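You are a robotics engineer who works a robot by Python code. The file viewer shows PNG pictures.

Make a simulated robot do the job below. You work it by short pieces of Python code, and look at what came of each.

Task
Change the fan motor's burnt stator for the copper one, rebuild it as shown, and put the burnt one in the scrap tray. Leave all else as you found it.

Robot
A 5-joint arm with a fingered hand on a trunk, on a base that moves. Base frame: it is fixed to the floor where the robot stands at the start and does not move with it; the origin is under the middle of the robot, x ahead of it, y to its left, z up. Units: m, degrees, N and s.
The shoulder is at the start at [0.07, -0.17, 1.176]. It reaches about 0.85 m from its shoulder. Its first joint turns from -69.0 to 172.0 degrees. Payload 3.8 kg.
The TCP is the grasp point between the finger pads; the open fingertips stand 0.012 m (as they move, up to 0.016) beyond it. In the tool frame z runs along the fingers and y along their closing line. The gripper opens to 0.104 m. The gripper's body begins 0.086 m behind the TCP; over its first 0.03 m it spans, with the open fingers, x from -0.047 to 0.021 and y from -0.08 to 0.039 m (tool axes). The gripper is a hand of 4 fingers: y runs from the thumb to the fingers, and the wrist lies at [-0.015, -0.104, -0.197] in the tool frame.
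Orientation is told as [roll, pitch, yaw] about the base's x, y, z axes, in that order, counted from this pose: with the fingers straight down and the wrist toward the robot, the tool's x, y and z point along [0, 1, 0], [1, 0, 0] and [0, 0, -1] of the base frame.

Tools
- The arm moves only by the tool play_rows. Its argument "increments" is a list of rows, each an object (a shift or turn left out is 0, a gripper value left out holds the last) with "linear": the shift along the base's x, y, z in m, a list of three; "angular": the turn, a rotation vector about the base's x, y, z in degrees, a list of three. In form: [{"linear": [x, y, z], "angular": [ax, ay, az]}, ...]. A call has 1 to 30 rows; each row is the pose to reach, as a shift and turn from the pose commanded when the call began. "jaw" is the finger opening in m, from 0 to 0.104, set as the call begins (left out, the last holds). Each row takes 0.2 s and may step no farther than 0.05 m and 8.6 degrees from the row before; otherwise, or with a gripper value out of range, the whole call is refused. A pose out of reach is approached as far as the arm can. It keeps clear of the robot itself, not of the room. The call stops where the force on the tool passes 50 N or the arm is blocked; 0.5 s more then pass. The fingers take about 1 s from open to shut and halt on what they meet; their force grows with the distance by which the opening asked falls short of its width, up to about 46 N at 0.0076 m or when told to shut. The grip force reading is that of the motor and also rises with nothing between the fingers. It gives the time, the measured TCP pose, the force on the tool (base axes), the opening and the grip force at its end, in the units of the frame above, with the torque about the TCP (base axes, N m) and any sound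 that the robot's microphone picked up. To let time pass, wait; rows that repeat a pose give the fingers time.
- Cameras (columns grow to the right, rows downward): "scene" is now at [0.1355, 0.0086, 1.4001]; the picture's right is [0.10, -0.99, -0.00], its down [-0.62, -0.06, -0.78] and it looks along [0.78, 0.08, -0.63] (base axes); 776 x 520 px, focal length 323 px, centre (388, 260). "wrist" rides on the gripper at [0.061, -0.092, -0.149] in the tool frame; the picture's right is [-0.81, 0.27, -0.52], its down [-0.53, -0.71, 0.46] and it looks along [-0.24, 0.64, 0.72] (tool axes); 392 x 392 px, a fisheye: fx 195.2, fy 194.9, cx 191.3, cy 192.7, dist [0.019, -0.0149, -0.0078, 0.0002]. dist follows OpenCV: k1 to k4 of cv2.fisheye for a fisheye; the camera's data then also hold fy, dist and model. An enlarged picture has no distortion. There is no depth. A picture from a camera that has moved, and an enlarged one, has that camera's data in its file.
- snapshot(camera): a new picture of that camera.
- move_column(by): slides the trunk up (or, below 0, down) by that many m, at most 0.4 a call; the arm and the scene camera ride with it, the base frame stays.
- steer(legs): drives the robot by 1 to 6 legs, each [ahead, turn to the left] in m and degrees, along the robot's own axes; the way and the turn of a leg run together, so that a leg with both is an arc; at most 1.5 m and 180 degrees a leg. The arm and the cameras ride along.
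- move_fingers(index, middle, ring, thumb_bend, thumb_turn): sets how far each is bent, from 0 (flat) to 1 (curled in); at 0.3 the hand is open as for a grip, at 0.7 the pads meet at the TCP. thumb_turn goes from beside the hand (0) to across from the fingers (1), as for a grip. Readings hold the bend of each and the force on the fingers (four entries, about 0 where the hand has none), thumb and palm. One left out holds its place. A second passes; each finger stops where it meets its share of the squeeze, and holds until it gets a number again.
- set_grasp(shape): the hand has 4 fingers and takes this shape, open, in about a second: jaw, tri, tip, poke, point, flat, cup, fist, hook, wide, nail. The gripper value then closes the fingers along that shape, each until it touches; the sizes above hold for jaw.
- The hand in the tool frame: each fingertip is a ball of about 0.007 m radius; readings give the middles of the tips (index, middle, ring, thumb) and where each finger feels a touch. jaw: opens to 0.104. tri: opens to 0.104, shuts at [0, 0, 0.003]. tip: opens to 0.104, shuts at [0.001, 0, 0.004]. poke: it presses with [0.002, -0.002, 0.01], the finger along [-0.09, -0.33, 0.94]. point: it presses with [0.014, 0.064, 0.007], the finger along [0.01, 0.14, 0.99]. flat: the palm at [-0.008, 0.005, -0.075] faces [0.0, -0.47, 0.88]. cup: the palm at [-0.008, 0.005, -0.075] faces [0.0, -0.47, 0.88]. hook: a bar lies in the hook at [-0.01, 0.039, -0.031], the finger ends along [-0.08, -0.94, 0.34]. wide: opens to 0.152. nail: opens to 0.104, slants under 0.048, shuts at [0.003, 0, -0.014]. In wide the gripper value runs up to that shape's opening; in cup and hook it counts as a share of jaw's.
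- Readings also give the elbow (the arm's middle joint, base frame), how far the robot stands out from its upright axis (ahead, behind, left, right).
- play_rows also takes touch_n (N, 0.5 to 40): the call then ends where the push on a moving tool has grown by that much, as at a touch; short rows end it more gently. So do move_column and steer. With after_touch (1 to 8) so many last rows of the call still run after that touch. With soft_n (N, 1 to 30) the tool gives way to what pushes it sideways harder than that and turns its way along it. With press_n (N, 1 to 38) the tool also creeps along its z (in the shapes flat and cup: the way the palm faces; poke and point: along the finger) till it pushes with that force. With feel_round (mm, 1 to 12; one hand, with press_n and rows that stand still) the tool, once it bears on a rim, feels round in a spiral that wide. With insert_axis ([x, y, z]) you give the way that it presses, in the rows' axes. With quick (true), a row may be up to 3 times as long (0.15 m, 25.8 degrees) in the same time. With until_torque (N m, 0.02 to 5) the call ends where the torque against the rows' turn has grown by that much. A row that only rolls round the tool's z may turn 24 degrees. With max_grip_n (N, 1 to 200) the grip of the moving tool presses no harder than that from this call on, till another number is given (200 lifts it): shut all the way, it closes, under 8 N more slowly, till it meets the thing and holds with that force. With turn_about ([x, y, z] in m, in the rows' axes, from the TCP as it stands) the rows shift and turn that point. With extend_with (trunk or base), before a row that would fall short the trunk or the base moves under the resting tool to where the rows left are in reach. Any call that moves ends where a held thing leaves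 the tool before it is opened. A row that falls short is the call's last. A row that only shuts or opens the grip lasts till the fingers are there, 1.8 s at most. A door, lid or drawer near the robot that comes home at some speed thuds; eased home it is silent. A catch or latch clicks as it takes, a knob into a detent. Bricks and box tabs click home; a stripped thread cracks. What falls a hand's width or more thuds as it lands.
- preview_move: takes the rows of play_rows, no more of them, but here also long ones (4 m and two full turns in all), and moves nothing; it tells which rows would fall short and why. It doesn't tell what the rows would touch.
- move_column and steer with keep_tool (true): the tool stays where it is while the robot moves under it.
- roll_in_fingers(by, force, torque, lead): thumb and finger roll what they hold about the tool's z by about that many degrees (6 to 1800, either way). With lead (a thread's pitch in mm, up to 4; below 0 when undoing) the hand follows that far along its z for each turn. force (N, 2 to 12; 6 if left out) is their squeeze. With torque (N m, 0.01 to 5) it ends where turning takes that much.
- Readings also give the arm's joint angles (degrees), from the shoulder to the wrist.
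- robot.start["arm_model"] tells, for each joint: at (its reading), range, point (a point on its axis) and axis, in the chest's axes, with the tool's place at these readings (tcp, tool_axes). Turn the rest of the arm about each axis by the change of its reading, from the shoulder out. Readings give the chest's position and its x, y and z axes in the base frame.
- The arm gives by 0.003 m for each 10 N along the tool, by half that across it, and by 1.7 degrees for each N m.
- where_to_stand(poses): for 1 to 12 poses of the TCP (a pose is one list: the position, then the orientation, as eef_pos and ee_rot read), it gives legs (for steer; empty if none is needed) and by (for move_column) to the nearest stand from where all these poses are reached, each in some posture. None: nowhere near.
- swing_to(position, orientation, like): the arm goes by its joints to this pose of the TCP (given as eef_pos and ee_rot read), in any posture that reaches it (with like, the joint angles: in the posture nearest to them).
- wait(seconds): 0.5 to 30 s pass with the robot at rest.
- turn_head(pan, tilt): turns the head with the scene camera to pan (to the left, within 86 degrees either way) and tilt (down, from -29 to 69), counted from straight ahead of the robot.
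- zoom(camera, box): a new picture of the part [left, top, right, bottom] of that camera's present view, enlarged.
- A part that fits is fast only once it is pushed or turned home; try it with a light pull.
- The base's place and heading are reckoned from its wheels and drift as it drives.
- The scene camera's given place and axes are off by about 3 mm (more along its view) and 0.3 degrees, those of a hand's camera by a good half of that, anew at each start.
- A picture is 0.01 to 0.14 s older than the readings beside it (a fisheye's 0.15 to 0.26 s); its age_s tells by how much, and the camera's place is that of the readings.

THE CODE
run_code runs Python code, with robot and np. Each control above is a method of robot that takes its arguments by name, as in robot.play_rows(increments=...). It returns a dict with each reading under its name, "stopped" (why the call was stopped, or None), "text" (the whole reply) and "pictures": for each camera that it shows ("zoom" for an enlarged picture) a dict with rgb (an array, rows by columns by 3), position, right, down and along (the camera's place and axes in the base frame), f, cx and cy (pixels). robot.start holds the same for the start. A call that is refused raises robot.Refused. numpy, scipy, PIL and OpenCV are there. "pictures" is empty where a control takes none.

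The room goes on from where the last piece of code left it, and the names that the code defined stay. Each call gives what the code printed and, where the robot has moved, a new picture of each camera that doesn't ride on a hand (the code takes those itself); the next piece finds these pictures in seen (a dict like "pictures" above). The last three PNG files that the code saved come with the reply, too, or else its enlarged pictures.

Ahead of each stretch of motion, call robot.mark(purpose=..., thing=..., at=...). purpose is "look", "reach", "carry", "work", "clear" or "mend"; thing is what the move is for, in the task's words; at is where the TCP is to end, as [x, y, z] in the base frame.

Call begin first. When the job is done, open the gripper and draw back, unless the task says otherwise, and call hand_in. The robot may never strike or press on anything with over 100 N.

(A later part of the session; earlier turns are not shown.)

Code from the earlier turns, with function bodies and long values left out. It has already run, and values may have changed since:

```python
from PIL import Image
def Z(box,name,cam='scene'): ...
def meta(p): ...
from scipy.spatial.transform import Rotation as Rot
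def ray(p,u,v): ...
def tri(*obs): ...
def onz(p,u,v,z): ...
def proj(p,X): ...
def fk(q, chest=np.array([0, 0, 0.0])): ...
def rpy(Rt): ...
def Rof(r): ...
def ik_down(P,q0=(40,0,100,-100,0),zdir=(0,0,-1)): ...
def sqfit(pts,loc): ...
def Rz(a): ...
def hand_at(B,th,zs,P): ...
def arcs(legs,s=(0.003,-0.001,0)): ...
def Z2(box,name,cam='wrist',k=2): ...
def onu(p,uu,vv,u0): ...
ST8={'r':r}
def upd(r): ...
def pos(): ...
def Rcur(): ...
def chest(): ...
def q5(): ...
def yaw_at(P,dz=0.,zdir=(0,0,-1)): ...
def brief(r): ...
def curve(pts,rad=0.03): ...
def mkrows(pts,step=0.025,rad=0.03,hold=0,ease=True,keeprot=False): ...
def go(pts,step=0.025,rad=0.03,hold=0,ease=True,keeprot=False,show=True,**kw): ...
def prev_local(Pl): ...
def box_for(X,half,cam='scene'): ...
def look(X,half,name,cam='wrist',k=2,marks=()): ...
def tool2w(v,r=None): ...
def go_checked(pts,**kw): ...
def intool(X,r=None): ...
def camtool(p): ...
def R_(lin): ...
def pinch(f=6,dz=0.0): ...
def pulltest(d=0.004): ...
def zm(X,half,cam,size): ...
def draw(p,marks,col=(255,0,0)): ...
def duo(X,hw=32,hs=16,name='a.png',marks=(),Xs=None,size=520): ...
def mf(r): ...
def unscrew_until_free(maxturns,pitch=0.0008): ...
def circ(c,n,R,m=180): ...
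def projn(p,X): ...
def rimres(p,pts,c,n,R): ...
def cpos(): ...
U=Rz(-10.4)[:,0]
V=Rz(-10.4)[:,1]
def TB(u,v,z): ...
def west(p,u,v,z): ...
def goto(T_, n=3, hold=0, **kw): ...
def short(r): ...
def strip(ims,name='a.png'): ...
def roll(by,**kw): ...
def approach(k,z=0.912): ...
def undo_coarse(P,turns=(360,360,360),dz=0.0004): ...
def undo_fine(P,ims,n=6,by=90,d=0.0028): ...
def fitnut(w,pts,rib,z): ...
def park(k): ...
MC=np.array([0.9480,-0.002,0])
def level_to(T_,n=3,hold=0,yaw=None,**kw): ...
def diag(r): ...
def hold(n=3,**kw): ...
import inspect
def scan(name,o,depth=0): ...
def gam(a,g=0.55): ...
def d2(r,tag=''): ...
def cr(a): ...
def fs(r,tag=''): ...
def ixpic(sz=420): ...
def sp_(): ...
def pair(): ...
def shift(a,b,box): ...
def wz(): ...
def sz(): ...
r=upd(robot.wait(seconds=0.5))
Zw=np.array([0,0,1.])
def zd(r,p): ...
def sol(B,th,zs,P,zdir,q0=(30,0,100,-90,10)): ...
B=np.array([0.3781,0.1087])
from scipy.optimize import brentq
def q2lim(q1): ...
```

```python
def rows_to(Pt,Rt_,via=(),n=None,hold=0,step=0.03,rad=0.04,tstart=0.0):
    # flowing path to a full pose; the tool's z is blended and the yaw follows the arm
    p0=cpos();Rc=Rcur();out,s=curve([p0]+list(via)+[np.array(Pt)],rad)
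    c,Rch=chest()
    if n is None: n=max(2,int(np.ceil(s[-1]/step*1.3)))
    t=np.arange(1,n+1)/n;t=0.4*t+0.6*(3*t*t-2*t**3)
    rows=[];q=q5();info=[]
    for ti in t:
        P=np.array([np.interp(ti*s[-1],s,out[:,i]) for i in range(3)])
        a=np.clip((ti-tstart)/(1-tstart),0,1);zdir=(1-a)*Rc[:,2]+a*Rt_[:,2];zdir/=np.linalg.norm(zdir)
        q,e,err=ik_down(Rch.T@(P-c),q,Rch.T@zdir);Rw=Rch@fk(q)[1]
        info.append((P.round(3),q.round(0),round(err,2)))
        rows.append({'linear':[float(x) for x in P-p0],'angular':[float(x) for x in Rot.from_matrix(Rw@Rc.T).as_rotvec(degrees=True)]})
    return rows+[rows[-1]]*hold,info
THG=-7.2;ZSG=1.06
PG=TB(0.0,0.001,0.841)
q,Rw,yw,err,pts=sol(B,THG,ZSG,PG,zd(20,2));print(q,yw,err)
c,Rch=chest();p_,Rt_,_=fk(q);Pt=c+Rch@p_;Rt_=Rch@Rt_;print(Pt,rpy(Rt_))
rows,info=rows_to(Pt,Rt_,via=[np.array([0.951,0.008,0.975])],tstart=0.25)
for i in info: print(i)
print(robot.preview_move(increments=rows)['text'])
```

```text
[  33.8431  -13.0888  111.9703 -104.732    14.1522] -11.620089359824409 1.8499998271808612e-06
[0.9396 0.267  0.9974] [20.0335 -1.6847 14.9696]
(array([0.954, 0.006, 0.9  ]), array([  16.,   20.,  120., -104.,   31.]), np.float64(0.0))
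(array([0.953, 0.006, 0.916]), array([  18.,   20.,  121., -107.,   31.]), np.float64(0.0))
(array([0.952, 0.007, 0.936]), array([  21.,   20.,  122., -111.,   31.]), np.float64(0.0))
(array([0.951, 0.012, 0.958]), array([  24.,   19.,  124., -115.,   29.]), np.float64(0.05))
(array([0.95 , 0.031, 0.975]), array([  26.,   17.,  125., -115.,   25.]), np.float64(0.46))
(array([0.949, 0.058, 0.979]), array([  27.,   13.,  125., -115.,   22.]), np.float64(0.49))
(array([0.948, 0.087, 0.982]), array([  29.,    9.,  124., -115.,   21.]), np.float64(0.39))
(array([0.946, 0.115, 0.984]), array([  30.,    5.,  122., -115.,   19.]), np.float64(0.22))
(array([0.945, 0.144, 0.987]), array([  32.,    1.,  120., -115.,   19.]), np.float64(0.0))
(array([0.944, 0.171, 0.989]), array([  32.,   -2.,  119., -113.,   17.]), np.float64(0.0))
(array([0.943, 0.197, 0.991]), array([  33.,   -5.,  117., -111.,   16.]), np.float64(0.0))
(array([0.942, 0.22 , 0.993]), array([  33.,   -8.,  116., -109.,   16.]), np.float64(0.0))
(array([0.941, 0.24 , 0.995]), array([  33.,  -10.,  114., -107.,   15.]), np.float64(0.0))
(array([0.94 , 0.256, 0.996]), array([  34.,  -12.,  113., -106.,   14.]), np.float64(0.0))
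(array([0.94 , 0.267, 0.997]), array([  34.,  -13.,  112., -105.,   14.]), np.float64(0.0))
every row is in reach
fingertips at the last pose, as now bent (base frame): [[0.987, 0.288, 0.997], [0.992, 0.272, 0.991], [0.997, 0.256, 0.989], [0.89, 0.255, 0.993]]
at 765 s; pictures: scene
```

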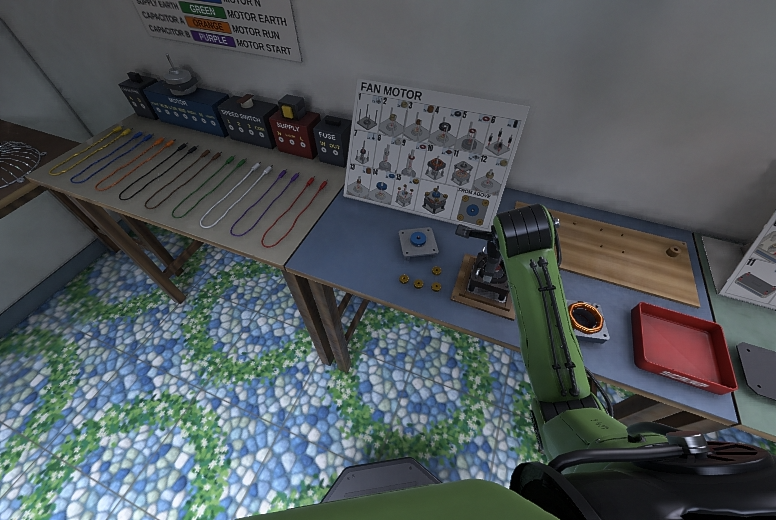

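```python
robot.mark(purpose='reach',thing='burnt stator',at=[float(PG[0]),float(PG[1]),0.997])
r=upd(robot.play_rows(increments=rows));brief(r)
h=r['robot x, y, heading'][2]
r=upd(robot.steer(legs=[[0,float(THG-h)]]));brief(r)
r=upd(robot.wait(seconds=0.5));d2(r,'w');print(r['robot x, y, heading'],r['ee_rot'])
def tilt():
    Rw=Rcur();z=Rw[:,2];y=Rw[:,1]
    return dict(roll=round(np.degrees(np.arctan2(z@V,-z[2])),1),pitch=round(np.degrees(np.arcsin(z@U)),1),yaw=round(np.degrees(np.arctan2(y[1],y[0])),1))
print(tilt())
MK=[TB(u,v,0.8905) for u in(-.033,.033) for v in(-.033,.033)]+[TB(0,0,0.9415)]
w,s=duo(np.array([0.948,-0.002,0.89]),50,40,size=740,marks=MK)
Image.fromarray(gam(np.array(Image.open('a.png')),0.7)).save('a.png')
```

```text
{'stopped': None, 't': 768.8, 'eef_pos': [0.9406, 0.2676, 0.9985], 'ee_rot': [19.8, -1.6, 15.0], 'force': [0.0, 0.3, -1.2], 'wrist_torque': [-0.01, -0.01, -0.02], 'opening': 0.0885, 'grasp_force': 0.0, 'finger forces': [0.1, 0.1, 0.1, 0.0, 0.0, 0.0], 'fingertips': [[0.0059, 0.0508, 0.0032], [-0.0116, 0.0509, 0.0038], [-0.0282, 0.0522, 0.0001], [0.0003, -0.0527, 0.0028]], 'joint angles': [34.3, -12.9, 0.0, 111.2, 0.0, -104.6, 14.1], 'chest position': [0.3807, 0.1101, 1.2164]}
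  > joints allow a turn about the tool's z of: [0.0, 0.0]
{'stopped': None, 't': 770.7, 'eef_pos': [0.9534, 0.0071, 0.9981], 'ee_rot': [19.9, -1.7, -11.1], 'force': [-0.8, -0.2, 0.4], 'wrist_torque': [-0.05, 0.03, 0.0], 'opening': 0.0885, 'grasp_force': 0.1, 'finger forces': [0.0, 0.1, 0.0, 0.0, 0.1, 0.1], 'fingertips': [[0.0059, 0.0508, 0.0032], [-0.0116, 0.0509, 0.0038], [-0.0282, 0.0522, 0.0001], [0.0003, -0.0527, 0.0028]], 'joint angles': [34.2, -13.0, 0.0, 111.2, 0.0, -104.5, 14.1], 'chest position': [0.3808, 0.11, 1.2164]}
w t771.2 uvz 3.7 10.3 998.2 F [0.2 0.3 0. ] op 88.5 gf 0.1 ff [0.1, 0.0, 0.0, 0.0, 0.0, 0.0] b [0.36, 0.36, 0.36, 0.36, 0.98] 
      tips (5.9 50.8 3.2) (-11.6 50.9 3.8) (-28.2 52.2 0.1) (0.3 -52.7 2.8)  touch-tip - - - -
[0.3813, 0.1114, -6.5] [19.9, -1.7, -11.0]
{'roll': np.float64(19.9), 'pitch': np.float64(1.8), 'yaw': np.float64(-11.0)}
at 771 s; pictures: scene, a.png
```

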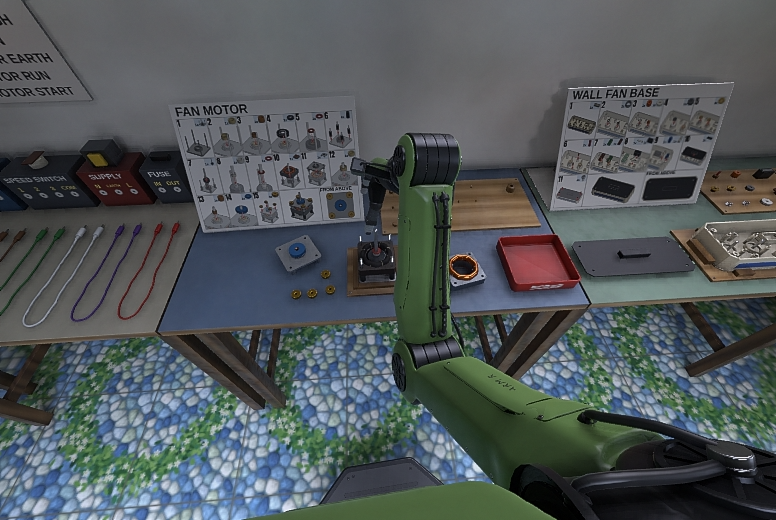

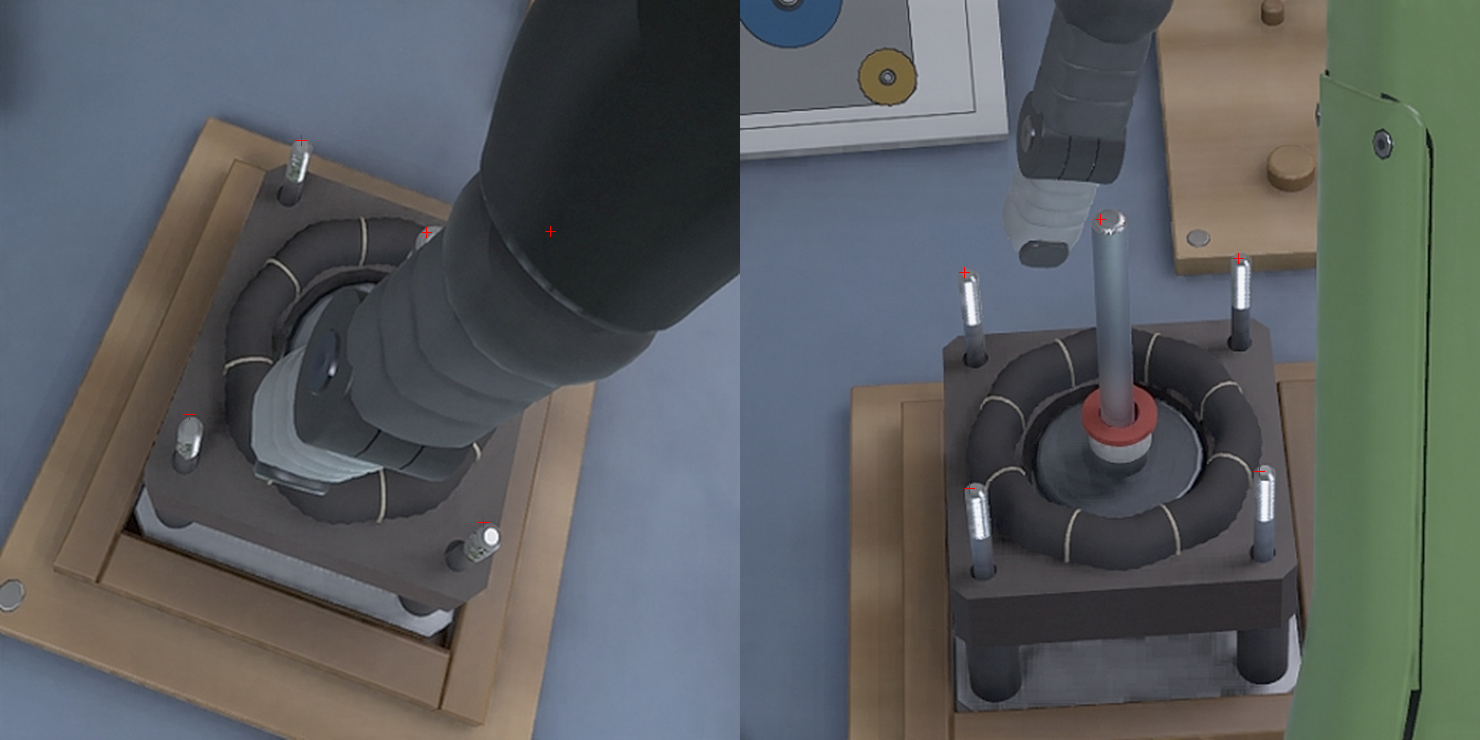

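```python
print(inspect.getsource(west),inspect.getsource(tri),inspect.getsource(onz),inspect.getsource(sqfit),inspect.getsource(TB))
def uvz(P): return np.array([(P[:2]-MC[:2])@U[:2],(P[:2]-MC[:2])@V[:2],P[2]])*1e3
Wt={'NL':(190,425),'NR':(490,537),'FL':(302,147)}
St={'NL':(976,489),'NR':(1266,471),'FL':(968,277),'FR':(1241,262)}
for k,v in Wt.items(): print('w',k,uvz(west(w,*v,0.8905)).round(1),uvz(onz(w,*v,0.8905)).round(1))
for k,v in St.items(): print('s',k,uvz(onz(s,*v,0.8905)).round(1))
print('shaft',uvz(onz(s,1110,219,0.9415)).round(1))
for k,v in {'NL':(187,463),'NR':(462,555),'FL':(288,196)}.items(): print('w hole',k,uvz(west(w,*v,0.858)).round(1))
for k,v in {'NL':(984,571),'NR':(1265,553),'FL':(976,360),'FR':(1239,342)}.items(): print('s hole',k,uvz(onz(s,*v,0.858)).round(1))
def onu_(p,u_,v_,u0):
    o,d=ray(p,u_,v_);t=(u0-(o[:2]-MC[:2])@U[:2])/(d[:2]@U[:2]);return o+t*d
a=onz(s,1125,587,0.858);print('top edge',uvz(a));u0=uvz(a)[0]/1e3
for nm_,pt in (('bottom edge',(1125,636)),): print(nm_,uvz(onu_(s,*pt,u0)))
print('base front edge (u-1.5)',uvz(onu_(s,1125,706,u0-0.0015)),'spacer foot',uvz(onu_(s,995,701,u0+0.002)))
```

```text
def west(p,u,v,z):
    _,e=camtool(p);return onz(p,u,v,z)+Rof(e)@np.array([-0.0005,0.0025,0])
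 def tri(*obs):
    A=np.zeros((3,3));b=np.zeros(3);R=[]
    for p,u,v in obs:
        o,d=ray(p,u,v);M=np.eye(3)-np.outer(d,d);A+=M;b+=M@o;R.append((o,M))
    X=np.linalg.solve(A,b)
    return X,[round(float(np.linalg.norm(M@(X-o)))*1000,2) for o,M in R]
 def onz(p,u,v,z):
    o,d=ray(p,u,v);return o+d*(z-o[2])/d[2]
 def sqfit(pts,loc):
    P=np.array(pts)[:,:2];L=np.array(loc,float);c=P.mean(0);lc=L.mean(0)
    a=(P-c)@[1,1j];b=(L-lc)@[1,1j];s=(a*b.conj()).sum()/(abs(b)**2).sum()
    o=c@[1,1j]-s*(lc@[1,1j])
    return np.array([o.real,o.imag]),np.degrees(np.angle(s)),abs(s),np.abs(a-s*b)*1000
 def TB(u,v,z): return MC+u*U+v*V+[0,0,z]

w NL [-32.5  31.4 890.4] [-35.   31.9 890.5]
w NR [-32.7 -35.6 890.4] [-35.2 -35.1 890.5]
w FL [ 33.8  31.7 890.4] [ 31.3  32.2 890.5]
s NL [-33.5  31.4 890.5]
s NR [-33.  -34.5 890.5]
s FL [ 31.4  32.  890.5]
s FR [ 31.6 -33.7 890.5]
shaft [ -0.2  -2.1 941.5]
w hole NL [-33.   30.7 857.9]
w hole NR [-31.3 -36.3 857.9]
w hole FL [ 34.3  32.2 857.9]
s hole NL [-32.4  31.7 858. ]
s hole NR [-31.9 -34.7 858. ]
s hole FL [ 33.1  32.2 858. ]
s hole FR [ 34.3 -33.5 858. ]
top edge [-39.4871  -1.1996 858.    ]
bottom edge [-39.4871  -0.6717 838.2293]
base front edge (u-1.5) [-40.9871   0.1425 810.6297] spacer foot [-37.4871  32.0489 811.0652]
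at 771 s; pictures: none, as the robot has not moved
```

```python
MC0=MC.copy()
MC=MC+0.0005*U-0.0018*V
PG=TB(0.0,0.001,0.8394)
robot.mark(purpose='reach',thing='burnt stator',at=[float(x) for x in PG])
def Rfor(zdir): 
    R=Rcur().copy();R[:,2]=zdir;return R
rows,info=rows_to(TB(0,0.001,0.998),Rfor(zd(20,2)),n=2);print(info)
r=upd(robot.play_rows(increments=rows));d2(r,'centre')
r=upd(robot.move_column(by=-0.092));d2(r,'col');print(tilt(),r['chest position'])
r=upd(robot.wait(seconds=0.5));d2(r,'w')
MK=[TB(u,v,0.8905) for u in(-.033,.033) for v in(-.033,.033)]+[TB(0,0,0.9415)]
w,s=duo(np.array([0.948,-0.002,0.895]),70,45,size=740,marks=MK)
Image.fromarray(gam(np.array(Image.open('a.png')),0.7)).save('a.png')
```

```text
[(array([0.951, 0.002, 0.998]), array([  34.,  -12.,  112., -105.,   15.]), np.float64(0.0)), (array([ 0.948, -0.003,  0.998]), array([  34.,  -12.,  113., -106.,   16.]), np.float64(0.0))]
centre t771.8 uvz -0.1 1.0 998.2 F [ 0.3 -0.1 -0.1] op 88.5 gf 0.1 ff [0.0, 0.0, 0.0, 0.0, 0.0, 0.1] b [0.36, 0.36, 0.36, 0.36, 0.98] 
      tips (5.9 50.8 3.2) (-11.6 50.9 3.8) (-28.2 52.2 0.1) (0.3 -52.7 2.8)  touch-tip - - - -
col t773.5 uvz 0.5 1.3 905.9 F [-0.9 -0.5 -1.1] op 88.5 gf 0.1 ff [0.1, 0.0, 0.1, 0.0, 0.0, 0.0] b [0.36, 0.36, 0.36, 0.36, 0.98] 
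      tips (5.9 50.8 3.2) (-11.6 50.9 3.8) (-28.2 52.2 0.1) (0.3 -52.7 2.8)  touch-tip - - - -
{'roll': np.float64(19.9), 'pitch': np.float64(2.0), 'yaw': np.float64(-12.9)} [0.3781, 0.1099, 1.1254]
w t774.0 uvz -0.8 0.8 905.8 F [ 0.1 -0.2 -0.1] op 88.5 gf 0.1 ff [0.0, 0.0, 0.0, 0.0, 0.0, 0.0] b [0.36, 0.36, 0.36, 0.36, 0.98] 
      tips (5.9 50.8 3.2) (-11.6 50.9 3.8) (-28.2 52.2 0.1) (0.3 -52.7 2.8)  touch-tip - - - -
at 774 s; pictures: scene, a.png
```

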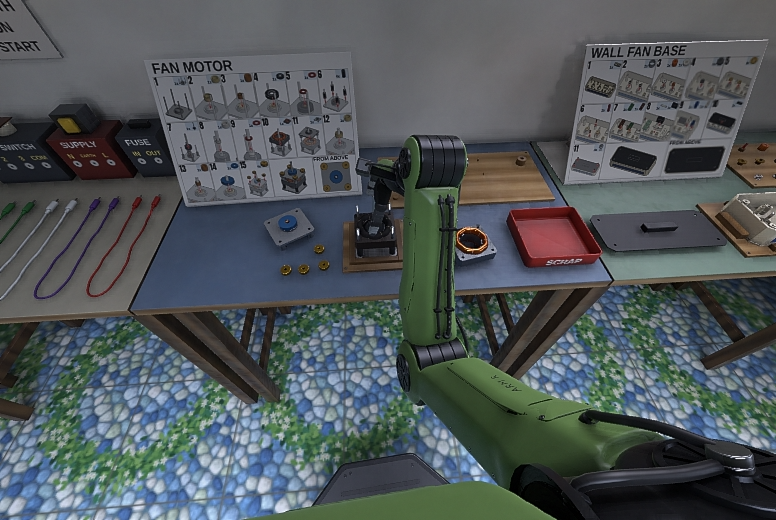

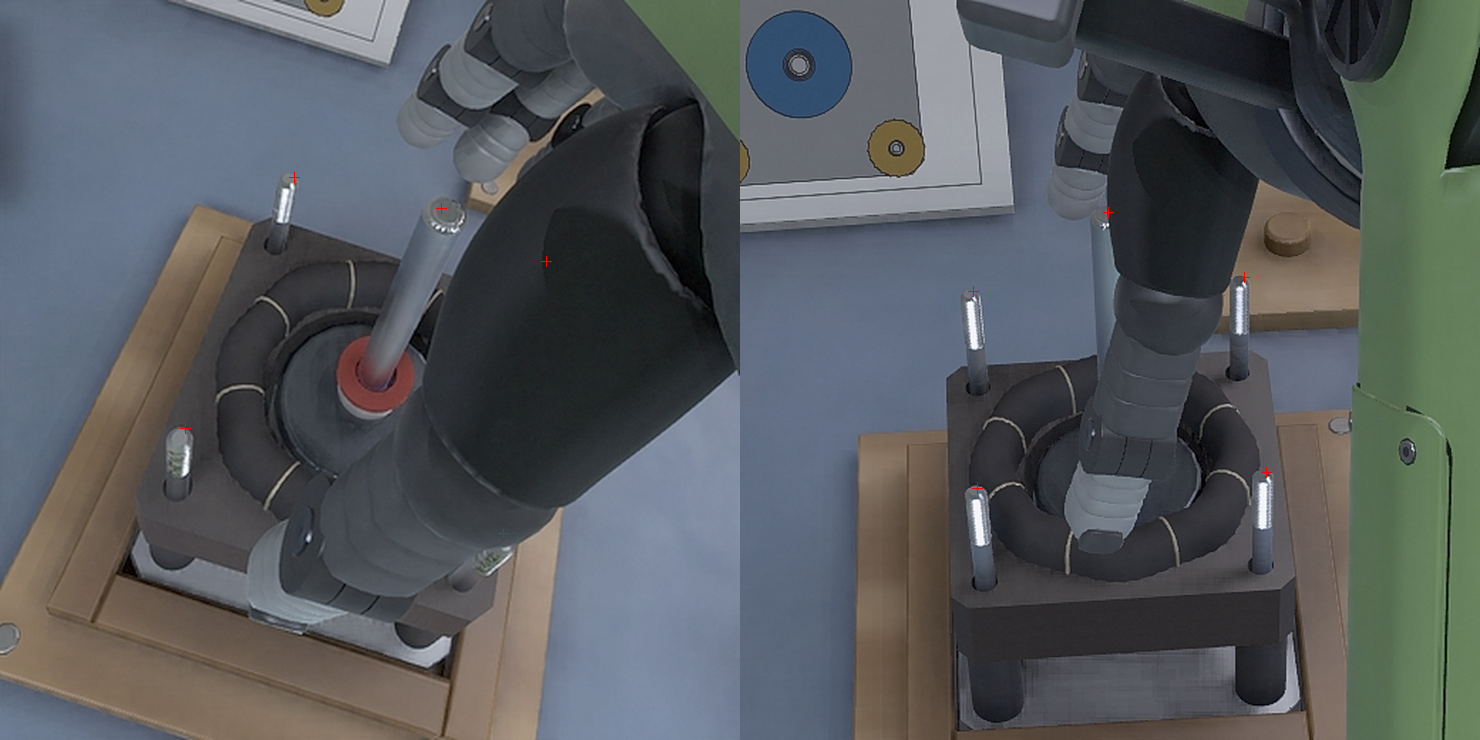

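```python
p0=cpos()
r=upd(robot.move_column(by=float(0.8394-p0[2]),touch_n=3));d2(r,'col');print(tilt(),r['chest position'],r['wrist_torque'])
print([uvz(tool2w(np.array(t))).round(1) for t in r['fingertips']])
r=upd(robot.wait(seconds=0.5));d2(r,'w')
w,s=duo(np.array([0.948,-0.002,0.88]),85,45,size=740)
Image.fromarray(gam(np.array(Image.open('a.png')),0.6)).save('a.png')
```

```text
col t778.9 uvz -0.6 0.5 839.2 F [0.8 0.  0.4] op 88.5 gf 0.1 ff [0.0, 0.1, 0.0, 0.0, 0.0, 0.0] b [0.36, 0.36, 0.36, 0.36, 0.98] 
      tips (5.9 50.8 3.2) (-11.6 50.9 3.8) (-28.2 52.2 0.1) (0.3 -52.7 2.8)  touch-tip - - - -
{'roll': np.float64(19.8), 'pitch': np.float64(1.9), 'yaw': np.float64(-12.8)} [0.3785, 0.11, 1.0596] [0.02, 0.02, 0.01]
[array([ 50.5,   5. , 839.3]), array([ 50. , -11.3, 832.7]), array([ 50.7, -28.2, 830.6]), array([-53.1,   3.9, 835.6])]
w t779.4 uvz -0.7 0.4 839.2 F [-0.   0.1 -0.2] op 88.5 gf 0.0 ff [0.0, 0.0, 0.0, 0.1, 0.0, 0.0] b [0.36, 0.36, 0.36, 0.36, 0.98] 
      tips (5.9 50.8 3.2) (-11.6 50.9 3.8) (-28.2 52.2 0.1) (0.3 -52.7 2.8)  touch-tip - - - -
at 779 s; pictures: scene, a.png
```

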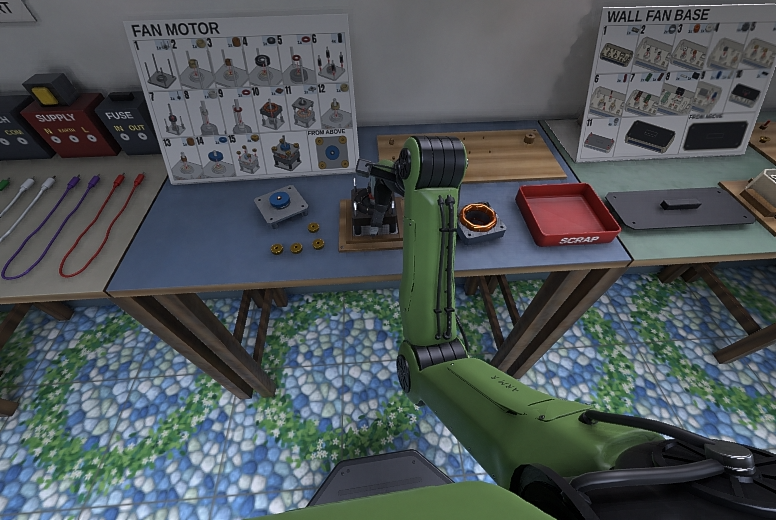

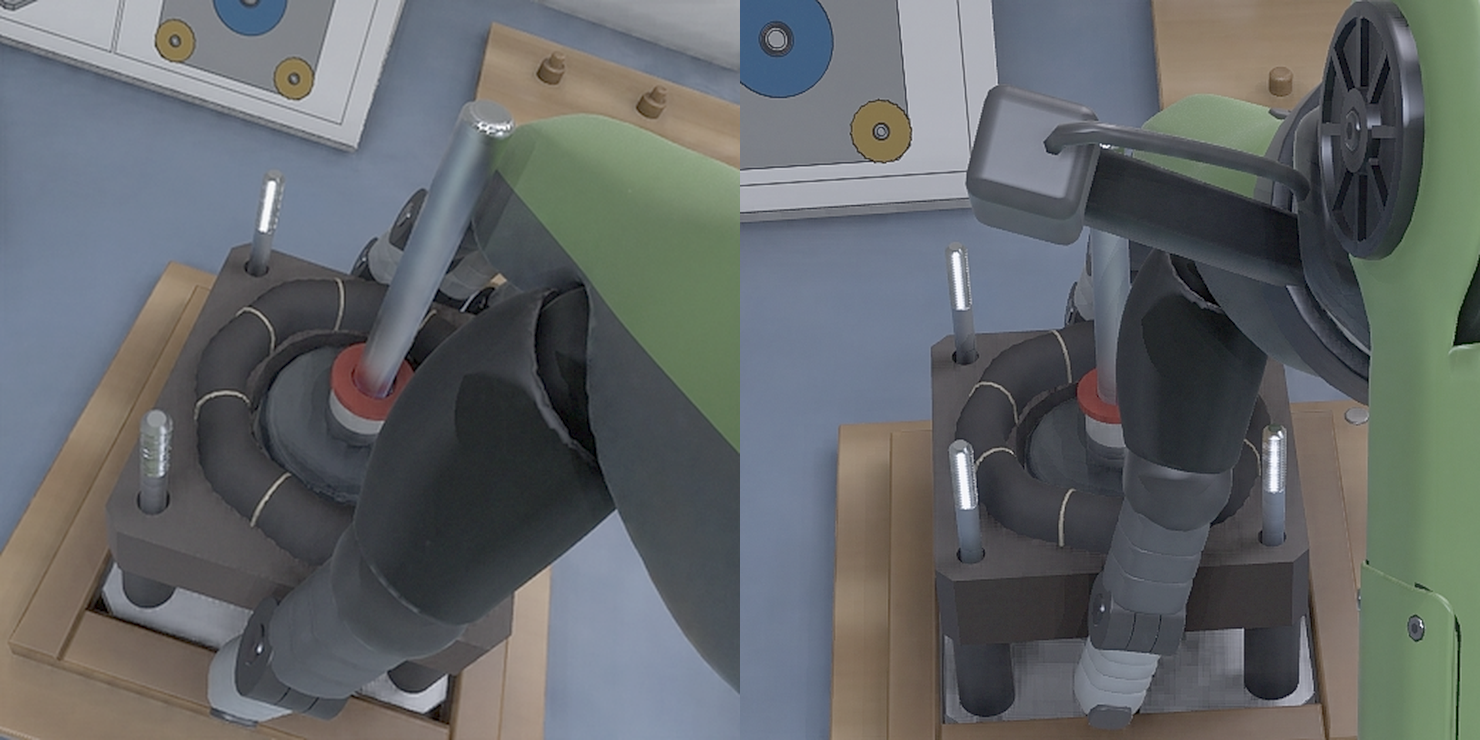

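```python
r=upd(robot.play_rows(increments=[R_([0,0,0])],max_grip_n=18))
r=upd(robot.move_fingers(index=0.7,middle=0.7,thumb_bend=0.7));d2(r,'mf');print(r['force'],r['wrist_torque'])
def tipsw(r): print('   world tips',[uvz(tool2w(np.array(t))).round(1).tolist() for t in r['fingertips']],'touch',[None if t is None else uvz(tool2w(np.array(t))).round(1).tolist() for t in (r.get('touch') or [])])
tipsw(r)
r=upd(robot.wait(seconds=0.5));d2(r,'w');print(r['force'],r['wrist_torque']);tipsw(r)
w,s=duo(np.array([0.948,-0.002,0.865]),85,40,size=740)
Image.fromarray(gam(np.array(Image.open('a.png')),0.6)).save('a.png')
```

```text
mf t781.0 uvz -1.5 1.7 842.9 F [-0.5 -0.7  2.6] op 81.4 gf 2.8 ff [0.3, 3.8, 0.1, 0.0, 1.7, 0.1] b [0.36, 0.38, 0.35, 0.35, 0.97] 
      tips (10.0 49.9 4.5) (-14.2 45.9 8.8) (-29.4 53.7 -0.5) (2.1 -46.4 5.1)  touch-tip (-0.5 -6.9 -17.6) (-1.2 -7.9 -63.6) - (1.8 7.0 -0.8)
[0.5, -2.9, 6.4] [0.14, 0.5, 0.17]
   world tips [[48.8, 10.8, 842.4], [44.1, -10.3, 830.1], [51.2, -28.0, 833.7], [-47.7, 7.1, 838.5]] touch [[41.5, 4.6, 858.8], [34.9, -32.8, 889.5], None, [-40.7, 8.3, 839.9]]
w t781.8 uvz -1.5 2.3 847.5 F [-1.5 -4.2 14.4] op 84.0 gf 0.0 ff [0.0, 0.1, 0.1, 0.1, 0.0, 0.1] b [0.36, 0.36, 0.33, 0.33, 0.97] 
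      tips (10.0 49.9 4.5) (-16.0 48.1 10.2) (-31.1 55.9 0.1) (3.1 -49.4 5.3)  touch-tip - - - -
[-3.2, -3.9, 13.8] [0.24, 0.34, 0.17]
   world tips [[48.8, 11.3, 847.4], [46.3, -11.0, 833.1], [53.4, -29.0, 837.4], [-50.6, 9.0, 842.9]] touch []
at 782 s; pictures: scene, a.png
```

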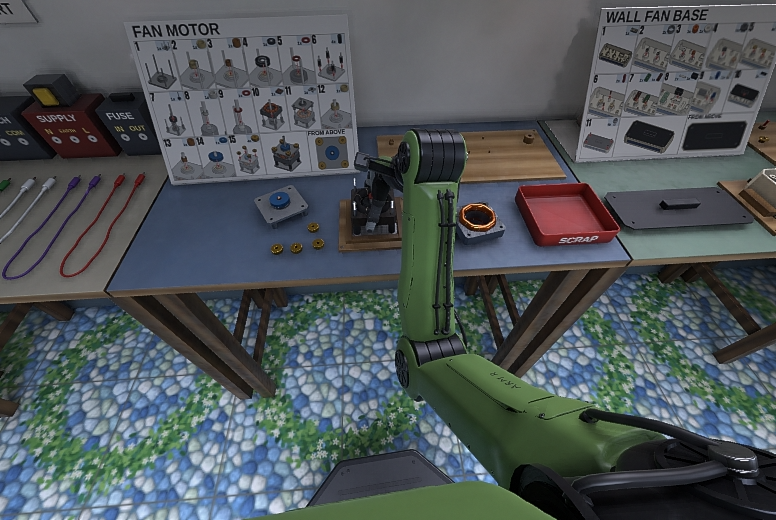

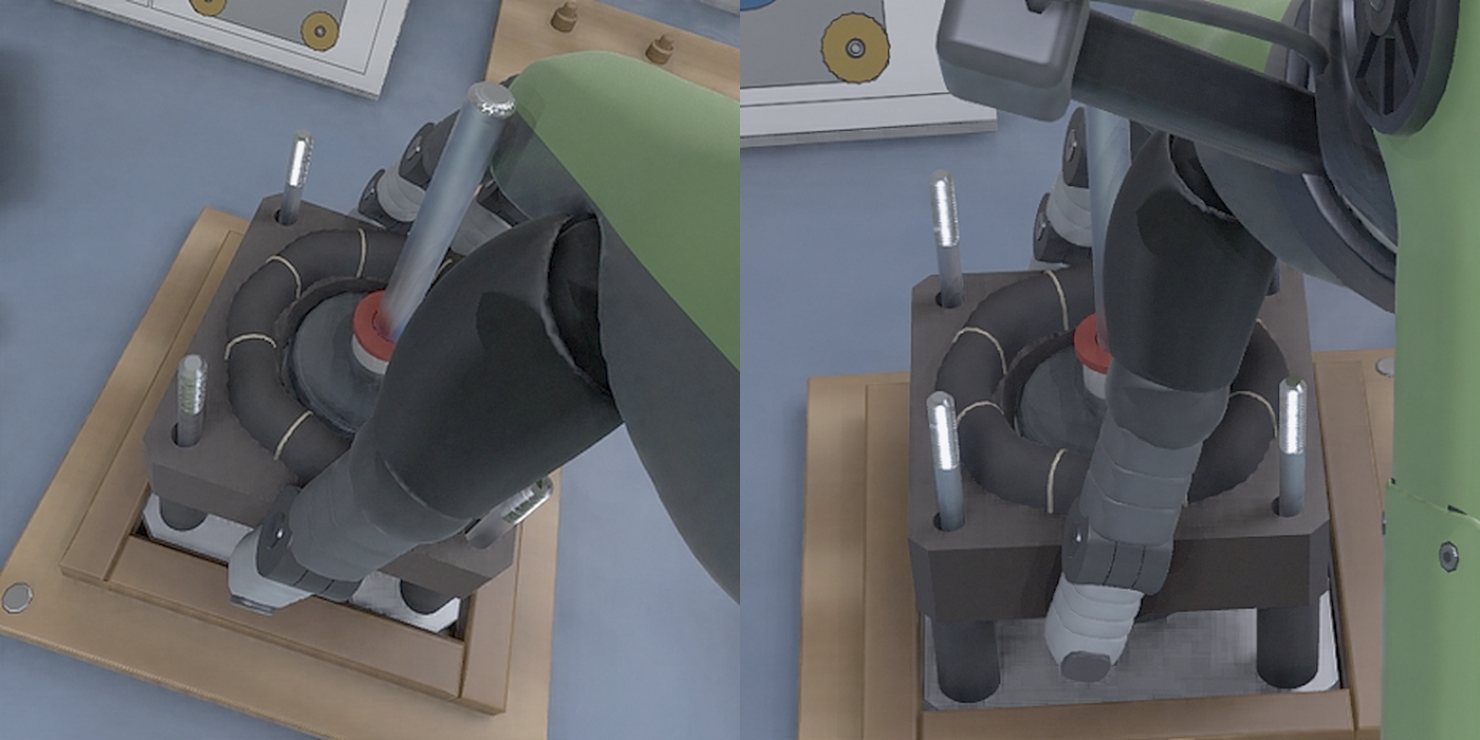

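```python
T=TB(-0.001,0.0035,0.8445)
robot.mark(purpose='mend',thing='burnt stator',at=[float(x) for x in T])
d=T-TB(-0.0007,0.0004,0.8392)
r=upd(robot.play_rows(increments=[R_(d*[0,0,0.6]),R_(d*[0.4,0.4,1]),R_(d),R_(d),R_(d)],jaw=0.087,max_grip_n=200));d2(r,'reopen');tipsw(r)
r=upd(robot.wait(seconds=0.5));d2(r,'w');print(tilt(),r['joint angles'])
w,s=duo(np.array([0.948,-0.002,0.865]),85,40,size=740)
Image.fromarray(gam(np.array(Image.open('a.png')),0.6)).save('a.png')
```

```text
reopen t783.2 uvz -0.8 2.5 847.7 F [-1.3 -1.1  8.1] op 82.2 gf 5.1 ff [0.6, 0.1, 0.2, 0.1, 2.8, 0.0] b [0.41, 0.4, 0.4, 0.37, 0.99] 
      tips (5.5 44.1 4.0) (-11.5 47.4 4.6) (-27.8 46.9 -0.7) (0.3 -44.6 4.2)  touch-tip (1.2 -3.3 0.0) - - (0.1 3.6 0.3)
   world tips [[43.5, 7.2, 846.7], [46.3, -8.7, 840.4], [45.1, -25.8, 839.8], [-45.2, 6.0, 843.0]] touch [[40.3, 8.5, 847.0], None, None, [-41.6, 6.0, 842.8]]
w t783.9 uvz -0.5 3.4 842.7 F [-0.  -0.2  1.4] op 87.3 gf 1.4 ff [0.1, 0.0, 0.0, 0.1, 0.2, 0.1] b [0.37, 0.38, 0.37, 0.36, 0.98] 
      tips (7.2 49.7 4.8) (-10.8 48.6 4.0) (-27.2 51.1 0.1) (-0.9 -48.2 4.1)  touch-tip - - - -
{'roll': np.float64(20.2), 'pitch': np.float64(1.6), 'yaw': np.float64(-12.7)} [34.4, -12.1, 0.0, 112.5, 0.0, -106.2, 15.8]
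at 784 s; pictures: scene, a.png
```

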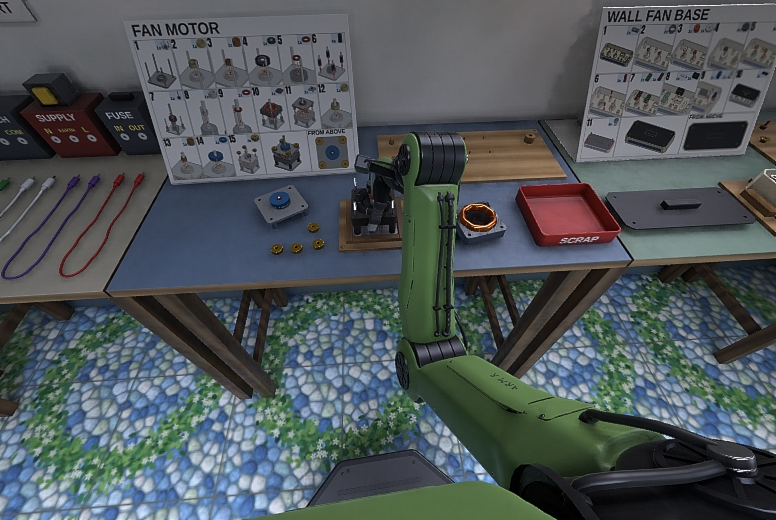

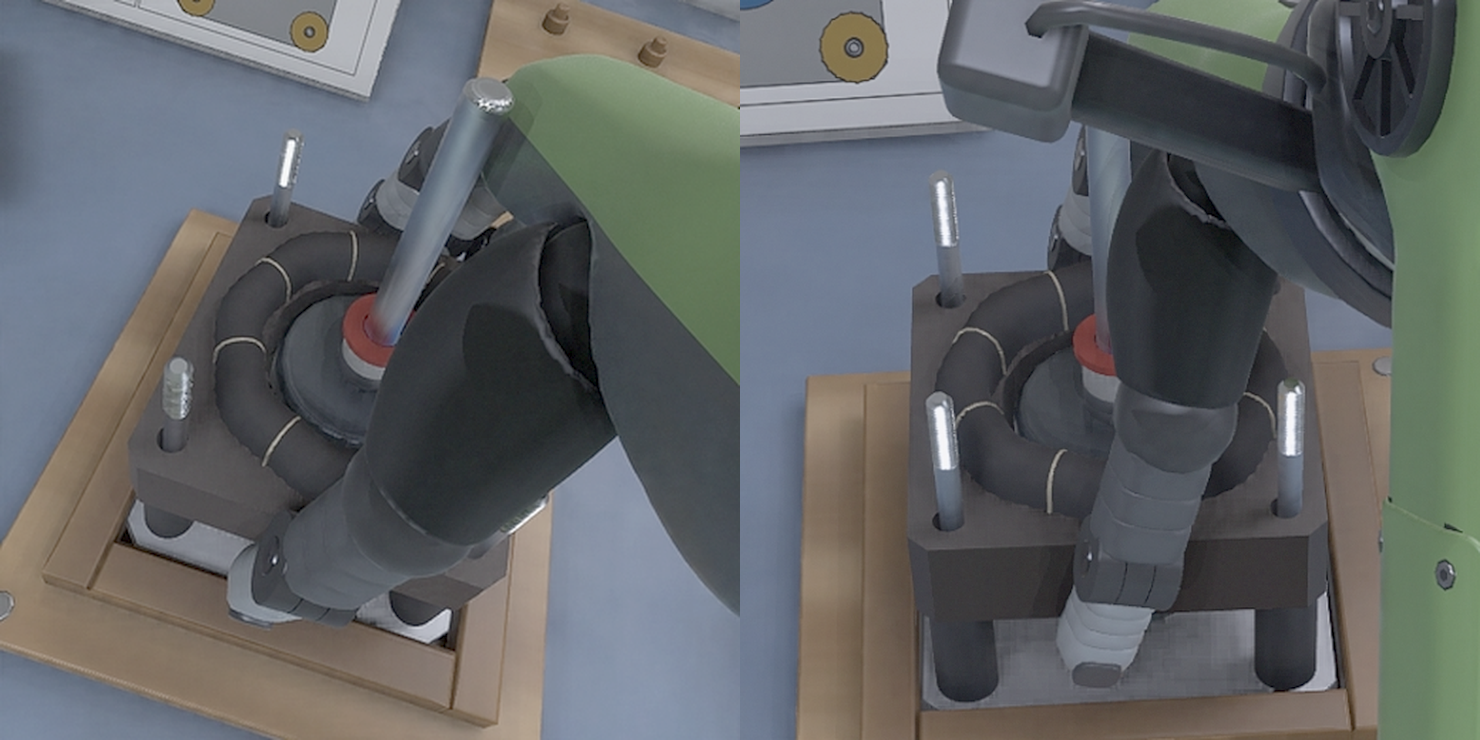

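```python
r=upd(robot.play_rows(increments=[R_([0,0,0.0008])]*3,jaw=0.092));d2(r,'free');tipsw(r)
free_ok=max(r['finger forces'])<0.35 and abs(mf(r)[2])<1.5
print(free_ok)
if free_ok:
    p0=cpos();H=0.032
    robot.mark(purpose='carry',thing='burnt stator',at=[float(p0[0]),float(p0[1]),float(p0[2]+H)])
    c,Rch=chest();Rc=Rcur()
    def Rat(P,zdir):
        q,e,err=ik_down(Rch.T@(P-c),q5(),Rch.T@zdir);return Rch@fk(q)[1],q
    Ra,_=Rat(p0,Rc[:,2]);Rb,qb=Rat(p0+[0,0,H],Rc[:,2]);rv=Rot.from_matrix(Rb@Ra.T).as_rotvec(degrees=True);print(rv,qb)
    rows=[R_([0,0,0])]+[{'linear':[0,0,H*t],'angular':[float(x) for x in rv*t]} for t in (0.15,0.4,0.7,0.92,1,1)]
    r=upd(robot.play_rows(increments=rows,jaw=0.0,max_grip_n=22));d2(r,'lift');print(r['force'],r['wrist_torque'],tilt());tipsw(r)
    w,s=duo(np.array([0.948,-0.002,0.88]),85,40,size=740)
    Image.fromarray(gam(np.array(Image.open('a.png')),0.6)).save('a.png')
```

```text
free t784.8 uvz -0.4 3.3 842.9 F [-0.1 -0.1  0.1] op 89.5 gf 0.0 ff [0.0, 0.1, 0.0, 0.0, 0.1, 0.0] b [0.35, 0.35, 0.35, 0.36, 0.98] 
      tips (6.1 52.7 4.6) (-12.0 52.6 3.9) (-27.2 53.4 0.2) (-0.1 -53.1 3.0)  touch-tip - - - -
   world tips [[52.6, 8.5, 841.6], [51.9, -8.7, 836.0], [52.1, -24.2, 834.3], [-53.3, 6.4, 839.1]] touch []
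True
[-0.0162 -0.0587  0.1652] [  38.7816  -12.2728  112.8228 -110.6462   16.5206]
lift t787.3 uvz -0.5 3.4 874.5 F [-1.6 -1.2 -7.8] op 67.8 gf 21.9 ff [12.4, 5.3, 2.5, 0.1, 21.4, 0.0] b [0.43, 0.43, 0.44, 0.46, 0.99] 
      tips (5.7 43.0 4.0) (-11.1 43.0 3.8) (-27.4 42.2 0.3) (0.1 -40.4 3.0)  touch-tip (0.5 -0.7 0.3) (-0.4 -0.7 -2.4) (-0.9 0.4 -5.3) (0.0 0.3 0.6)
[-1.6, -1.2, -7.8] [0.0, 0.04, 0.08] {'roll': np.float64(20.2), 'pitch': np.float64(1.4), 'yaw': np.float64(-12.4)}
   world tips [[42.7, 8.7, 873.3], [42.3, -7.2, 867.7], [40.9, -23.6, 865.3], [-40.8, 6.0, 871.2]] touch [[42.1, 9.2, 873.2], [41.5, -8.4, 869.8], [41.2, -26.3, 870.0], [-40.5, 6.2, 870.6]]
at 787 s; pictures: scene, a.png
```

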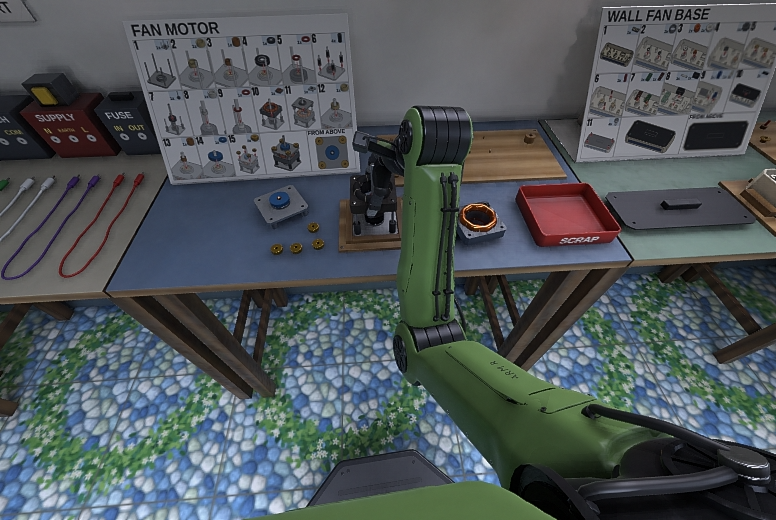

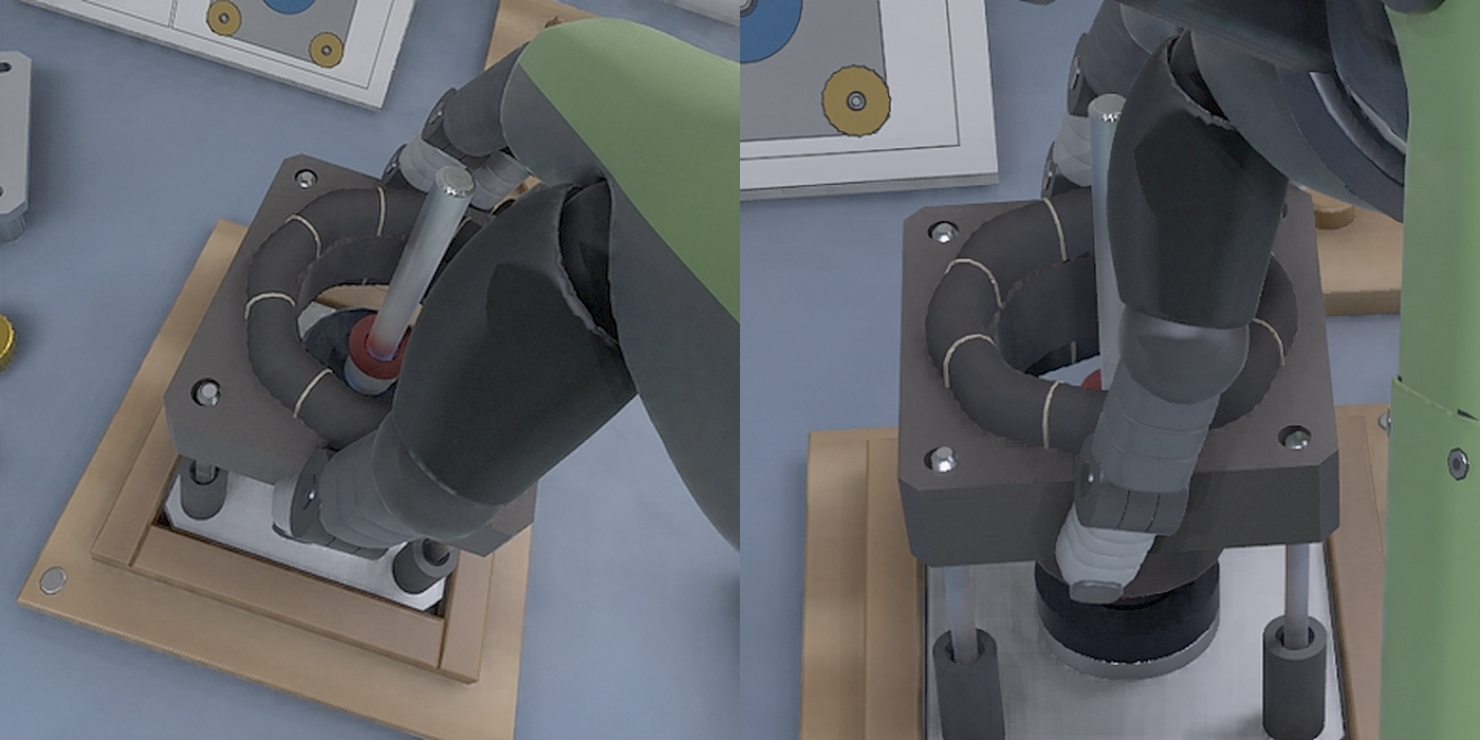

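```python
p0=cpos();RGB_=Rcur().copy()
robot.mark(purpose='carry',thing='burnt stator',at=[float(p0[0]),float(p0[1]),float(p0[2]+0.10)])
r=upd(robot.move_column(by=0.10));d2(r,'col');print(r['force'],r['wrist_torque'],tilt(),r['chest position'],r['joint angles'],r.get('sound'));tipsw(r)
ST_=robot.zoom(camera='scene',box=[435,170,635,304])['pictures']['zoom'];ST_=dict(ST_)
Image.fromarray(gam(ST_['rgb'],0.7)).resize((1552,1040),Image.LANCZOS).save('b.png')
w,s=duo(np.array([0.948,-0.002,0.93]),85,55,size=740)
Image.fromarray(gam(np.array(Image.open('a.png')),0.6)).save('a.png')
```

```text
col t789.1 uvz -0.8 4.6 974.4 F [ 0.2 -0.1 -7.8] op 67.3 gf 21.6 ff [13.4, 5.3, 3.0, 0.0, 21.7, 0.0] b [0.42, 0.43, 0.44, 0.46, 0.99] 
      tips (5.7 43.0 4.0) (-11.1 43.0 3.8) (-27.5 41.0 -0.2) (0.1 -40.4 3.0)  touch-tip (0.8 -1.1 -0.4) (-0.3 -0.7 -1.3) (0.6 1.4 -4.9) (-0.7 0.5 -0.2)
[0.2, -0.1, -7.8] [0.04, -0.01, -0.03] {'roll': np.float64(20.2), 'pitch': np.float64(1.5), 'yaw': np.float64(-12.5)} [0.3808, 0.1088, 1.1583] [38.7, -12.2, 0.0, 113.2, 0.0, -111.1, 16.8] None
   world tips [[42.4, 9.7, 973.2], [41.9, -6.1, 967.6], [39.3, -22.8, 965.7], [-41.1, 7.2, 971.1]] touch [[41.3, 10.4, 973.9], [41.2, -6.8, 968.7], [40.6, -24.0, 970.5], [-40.6, 6.5, 971.0]]
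at 789 s; pictures: scene, b.png, a.png
```

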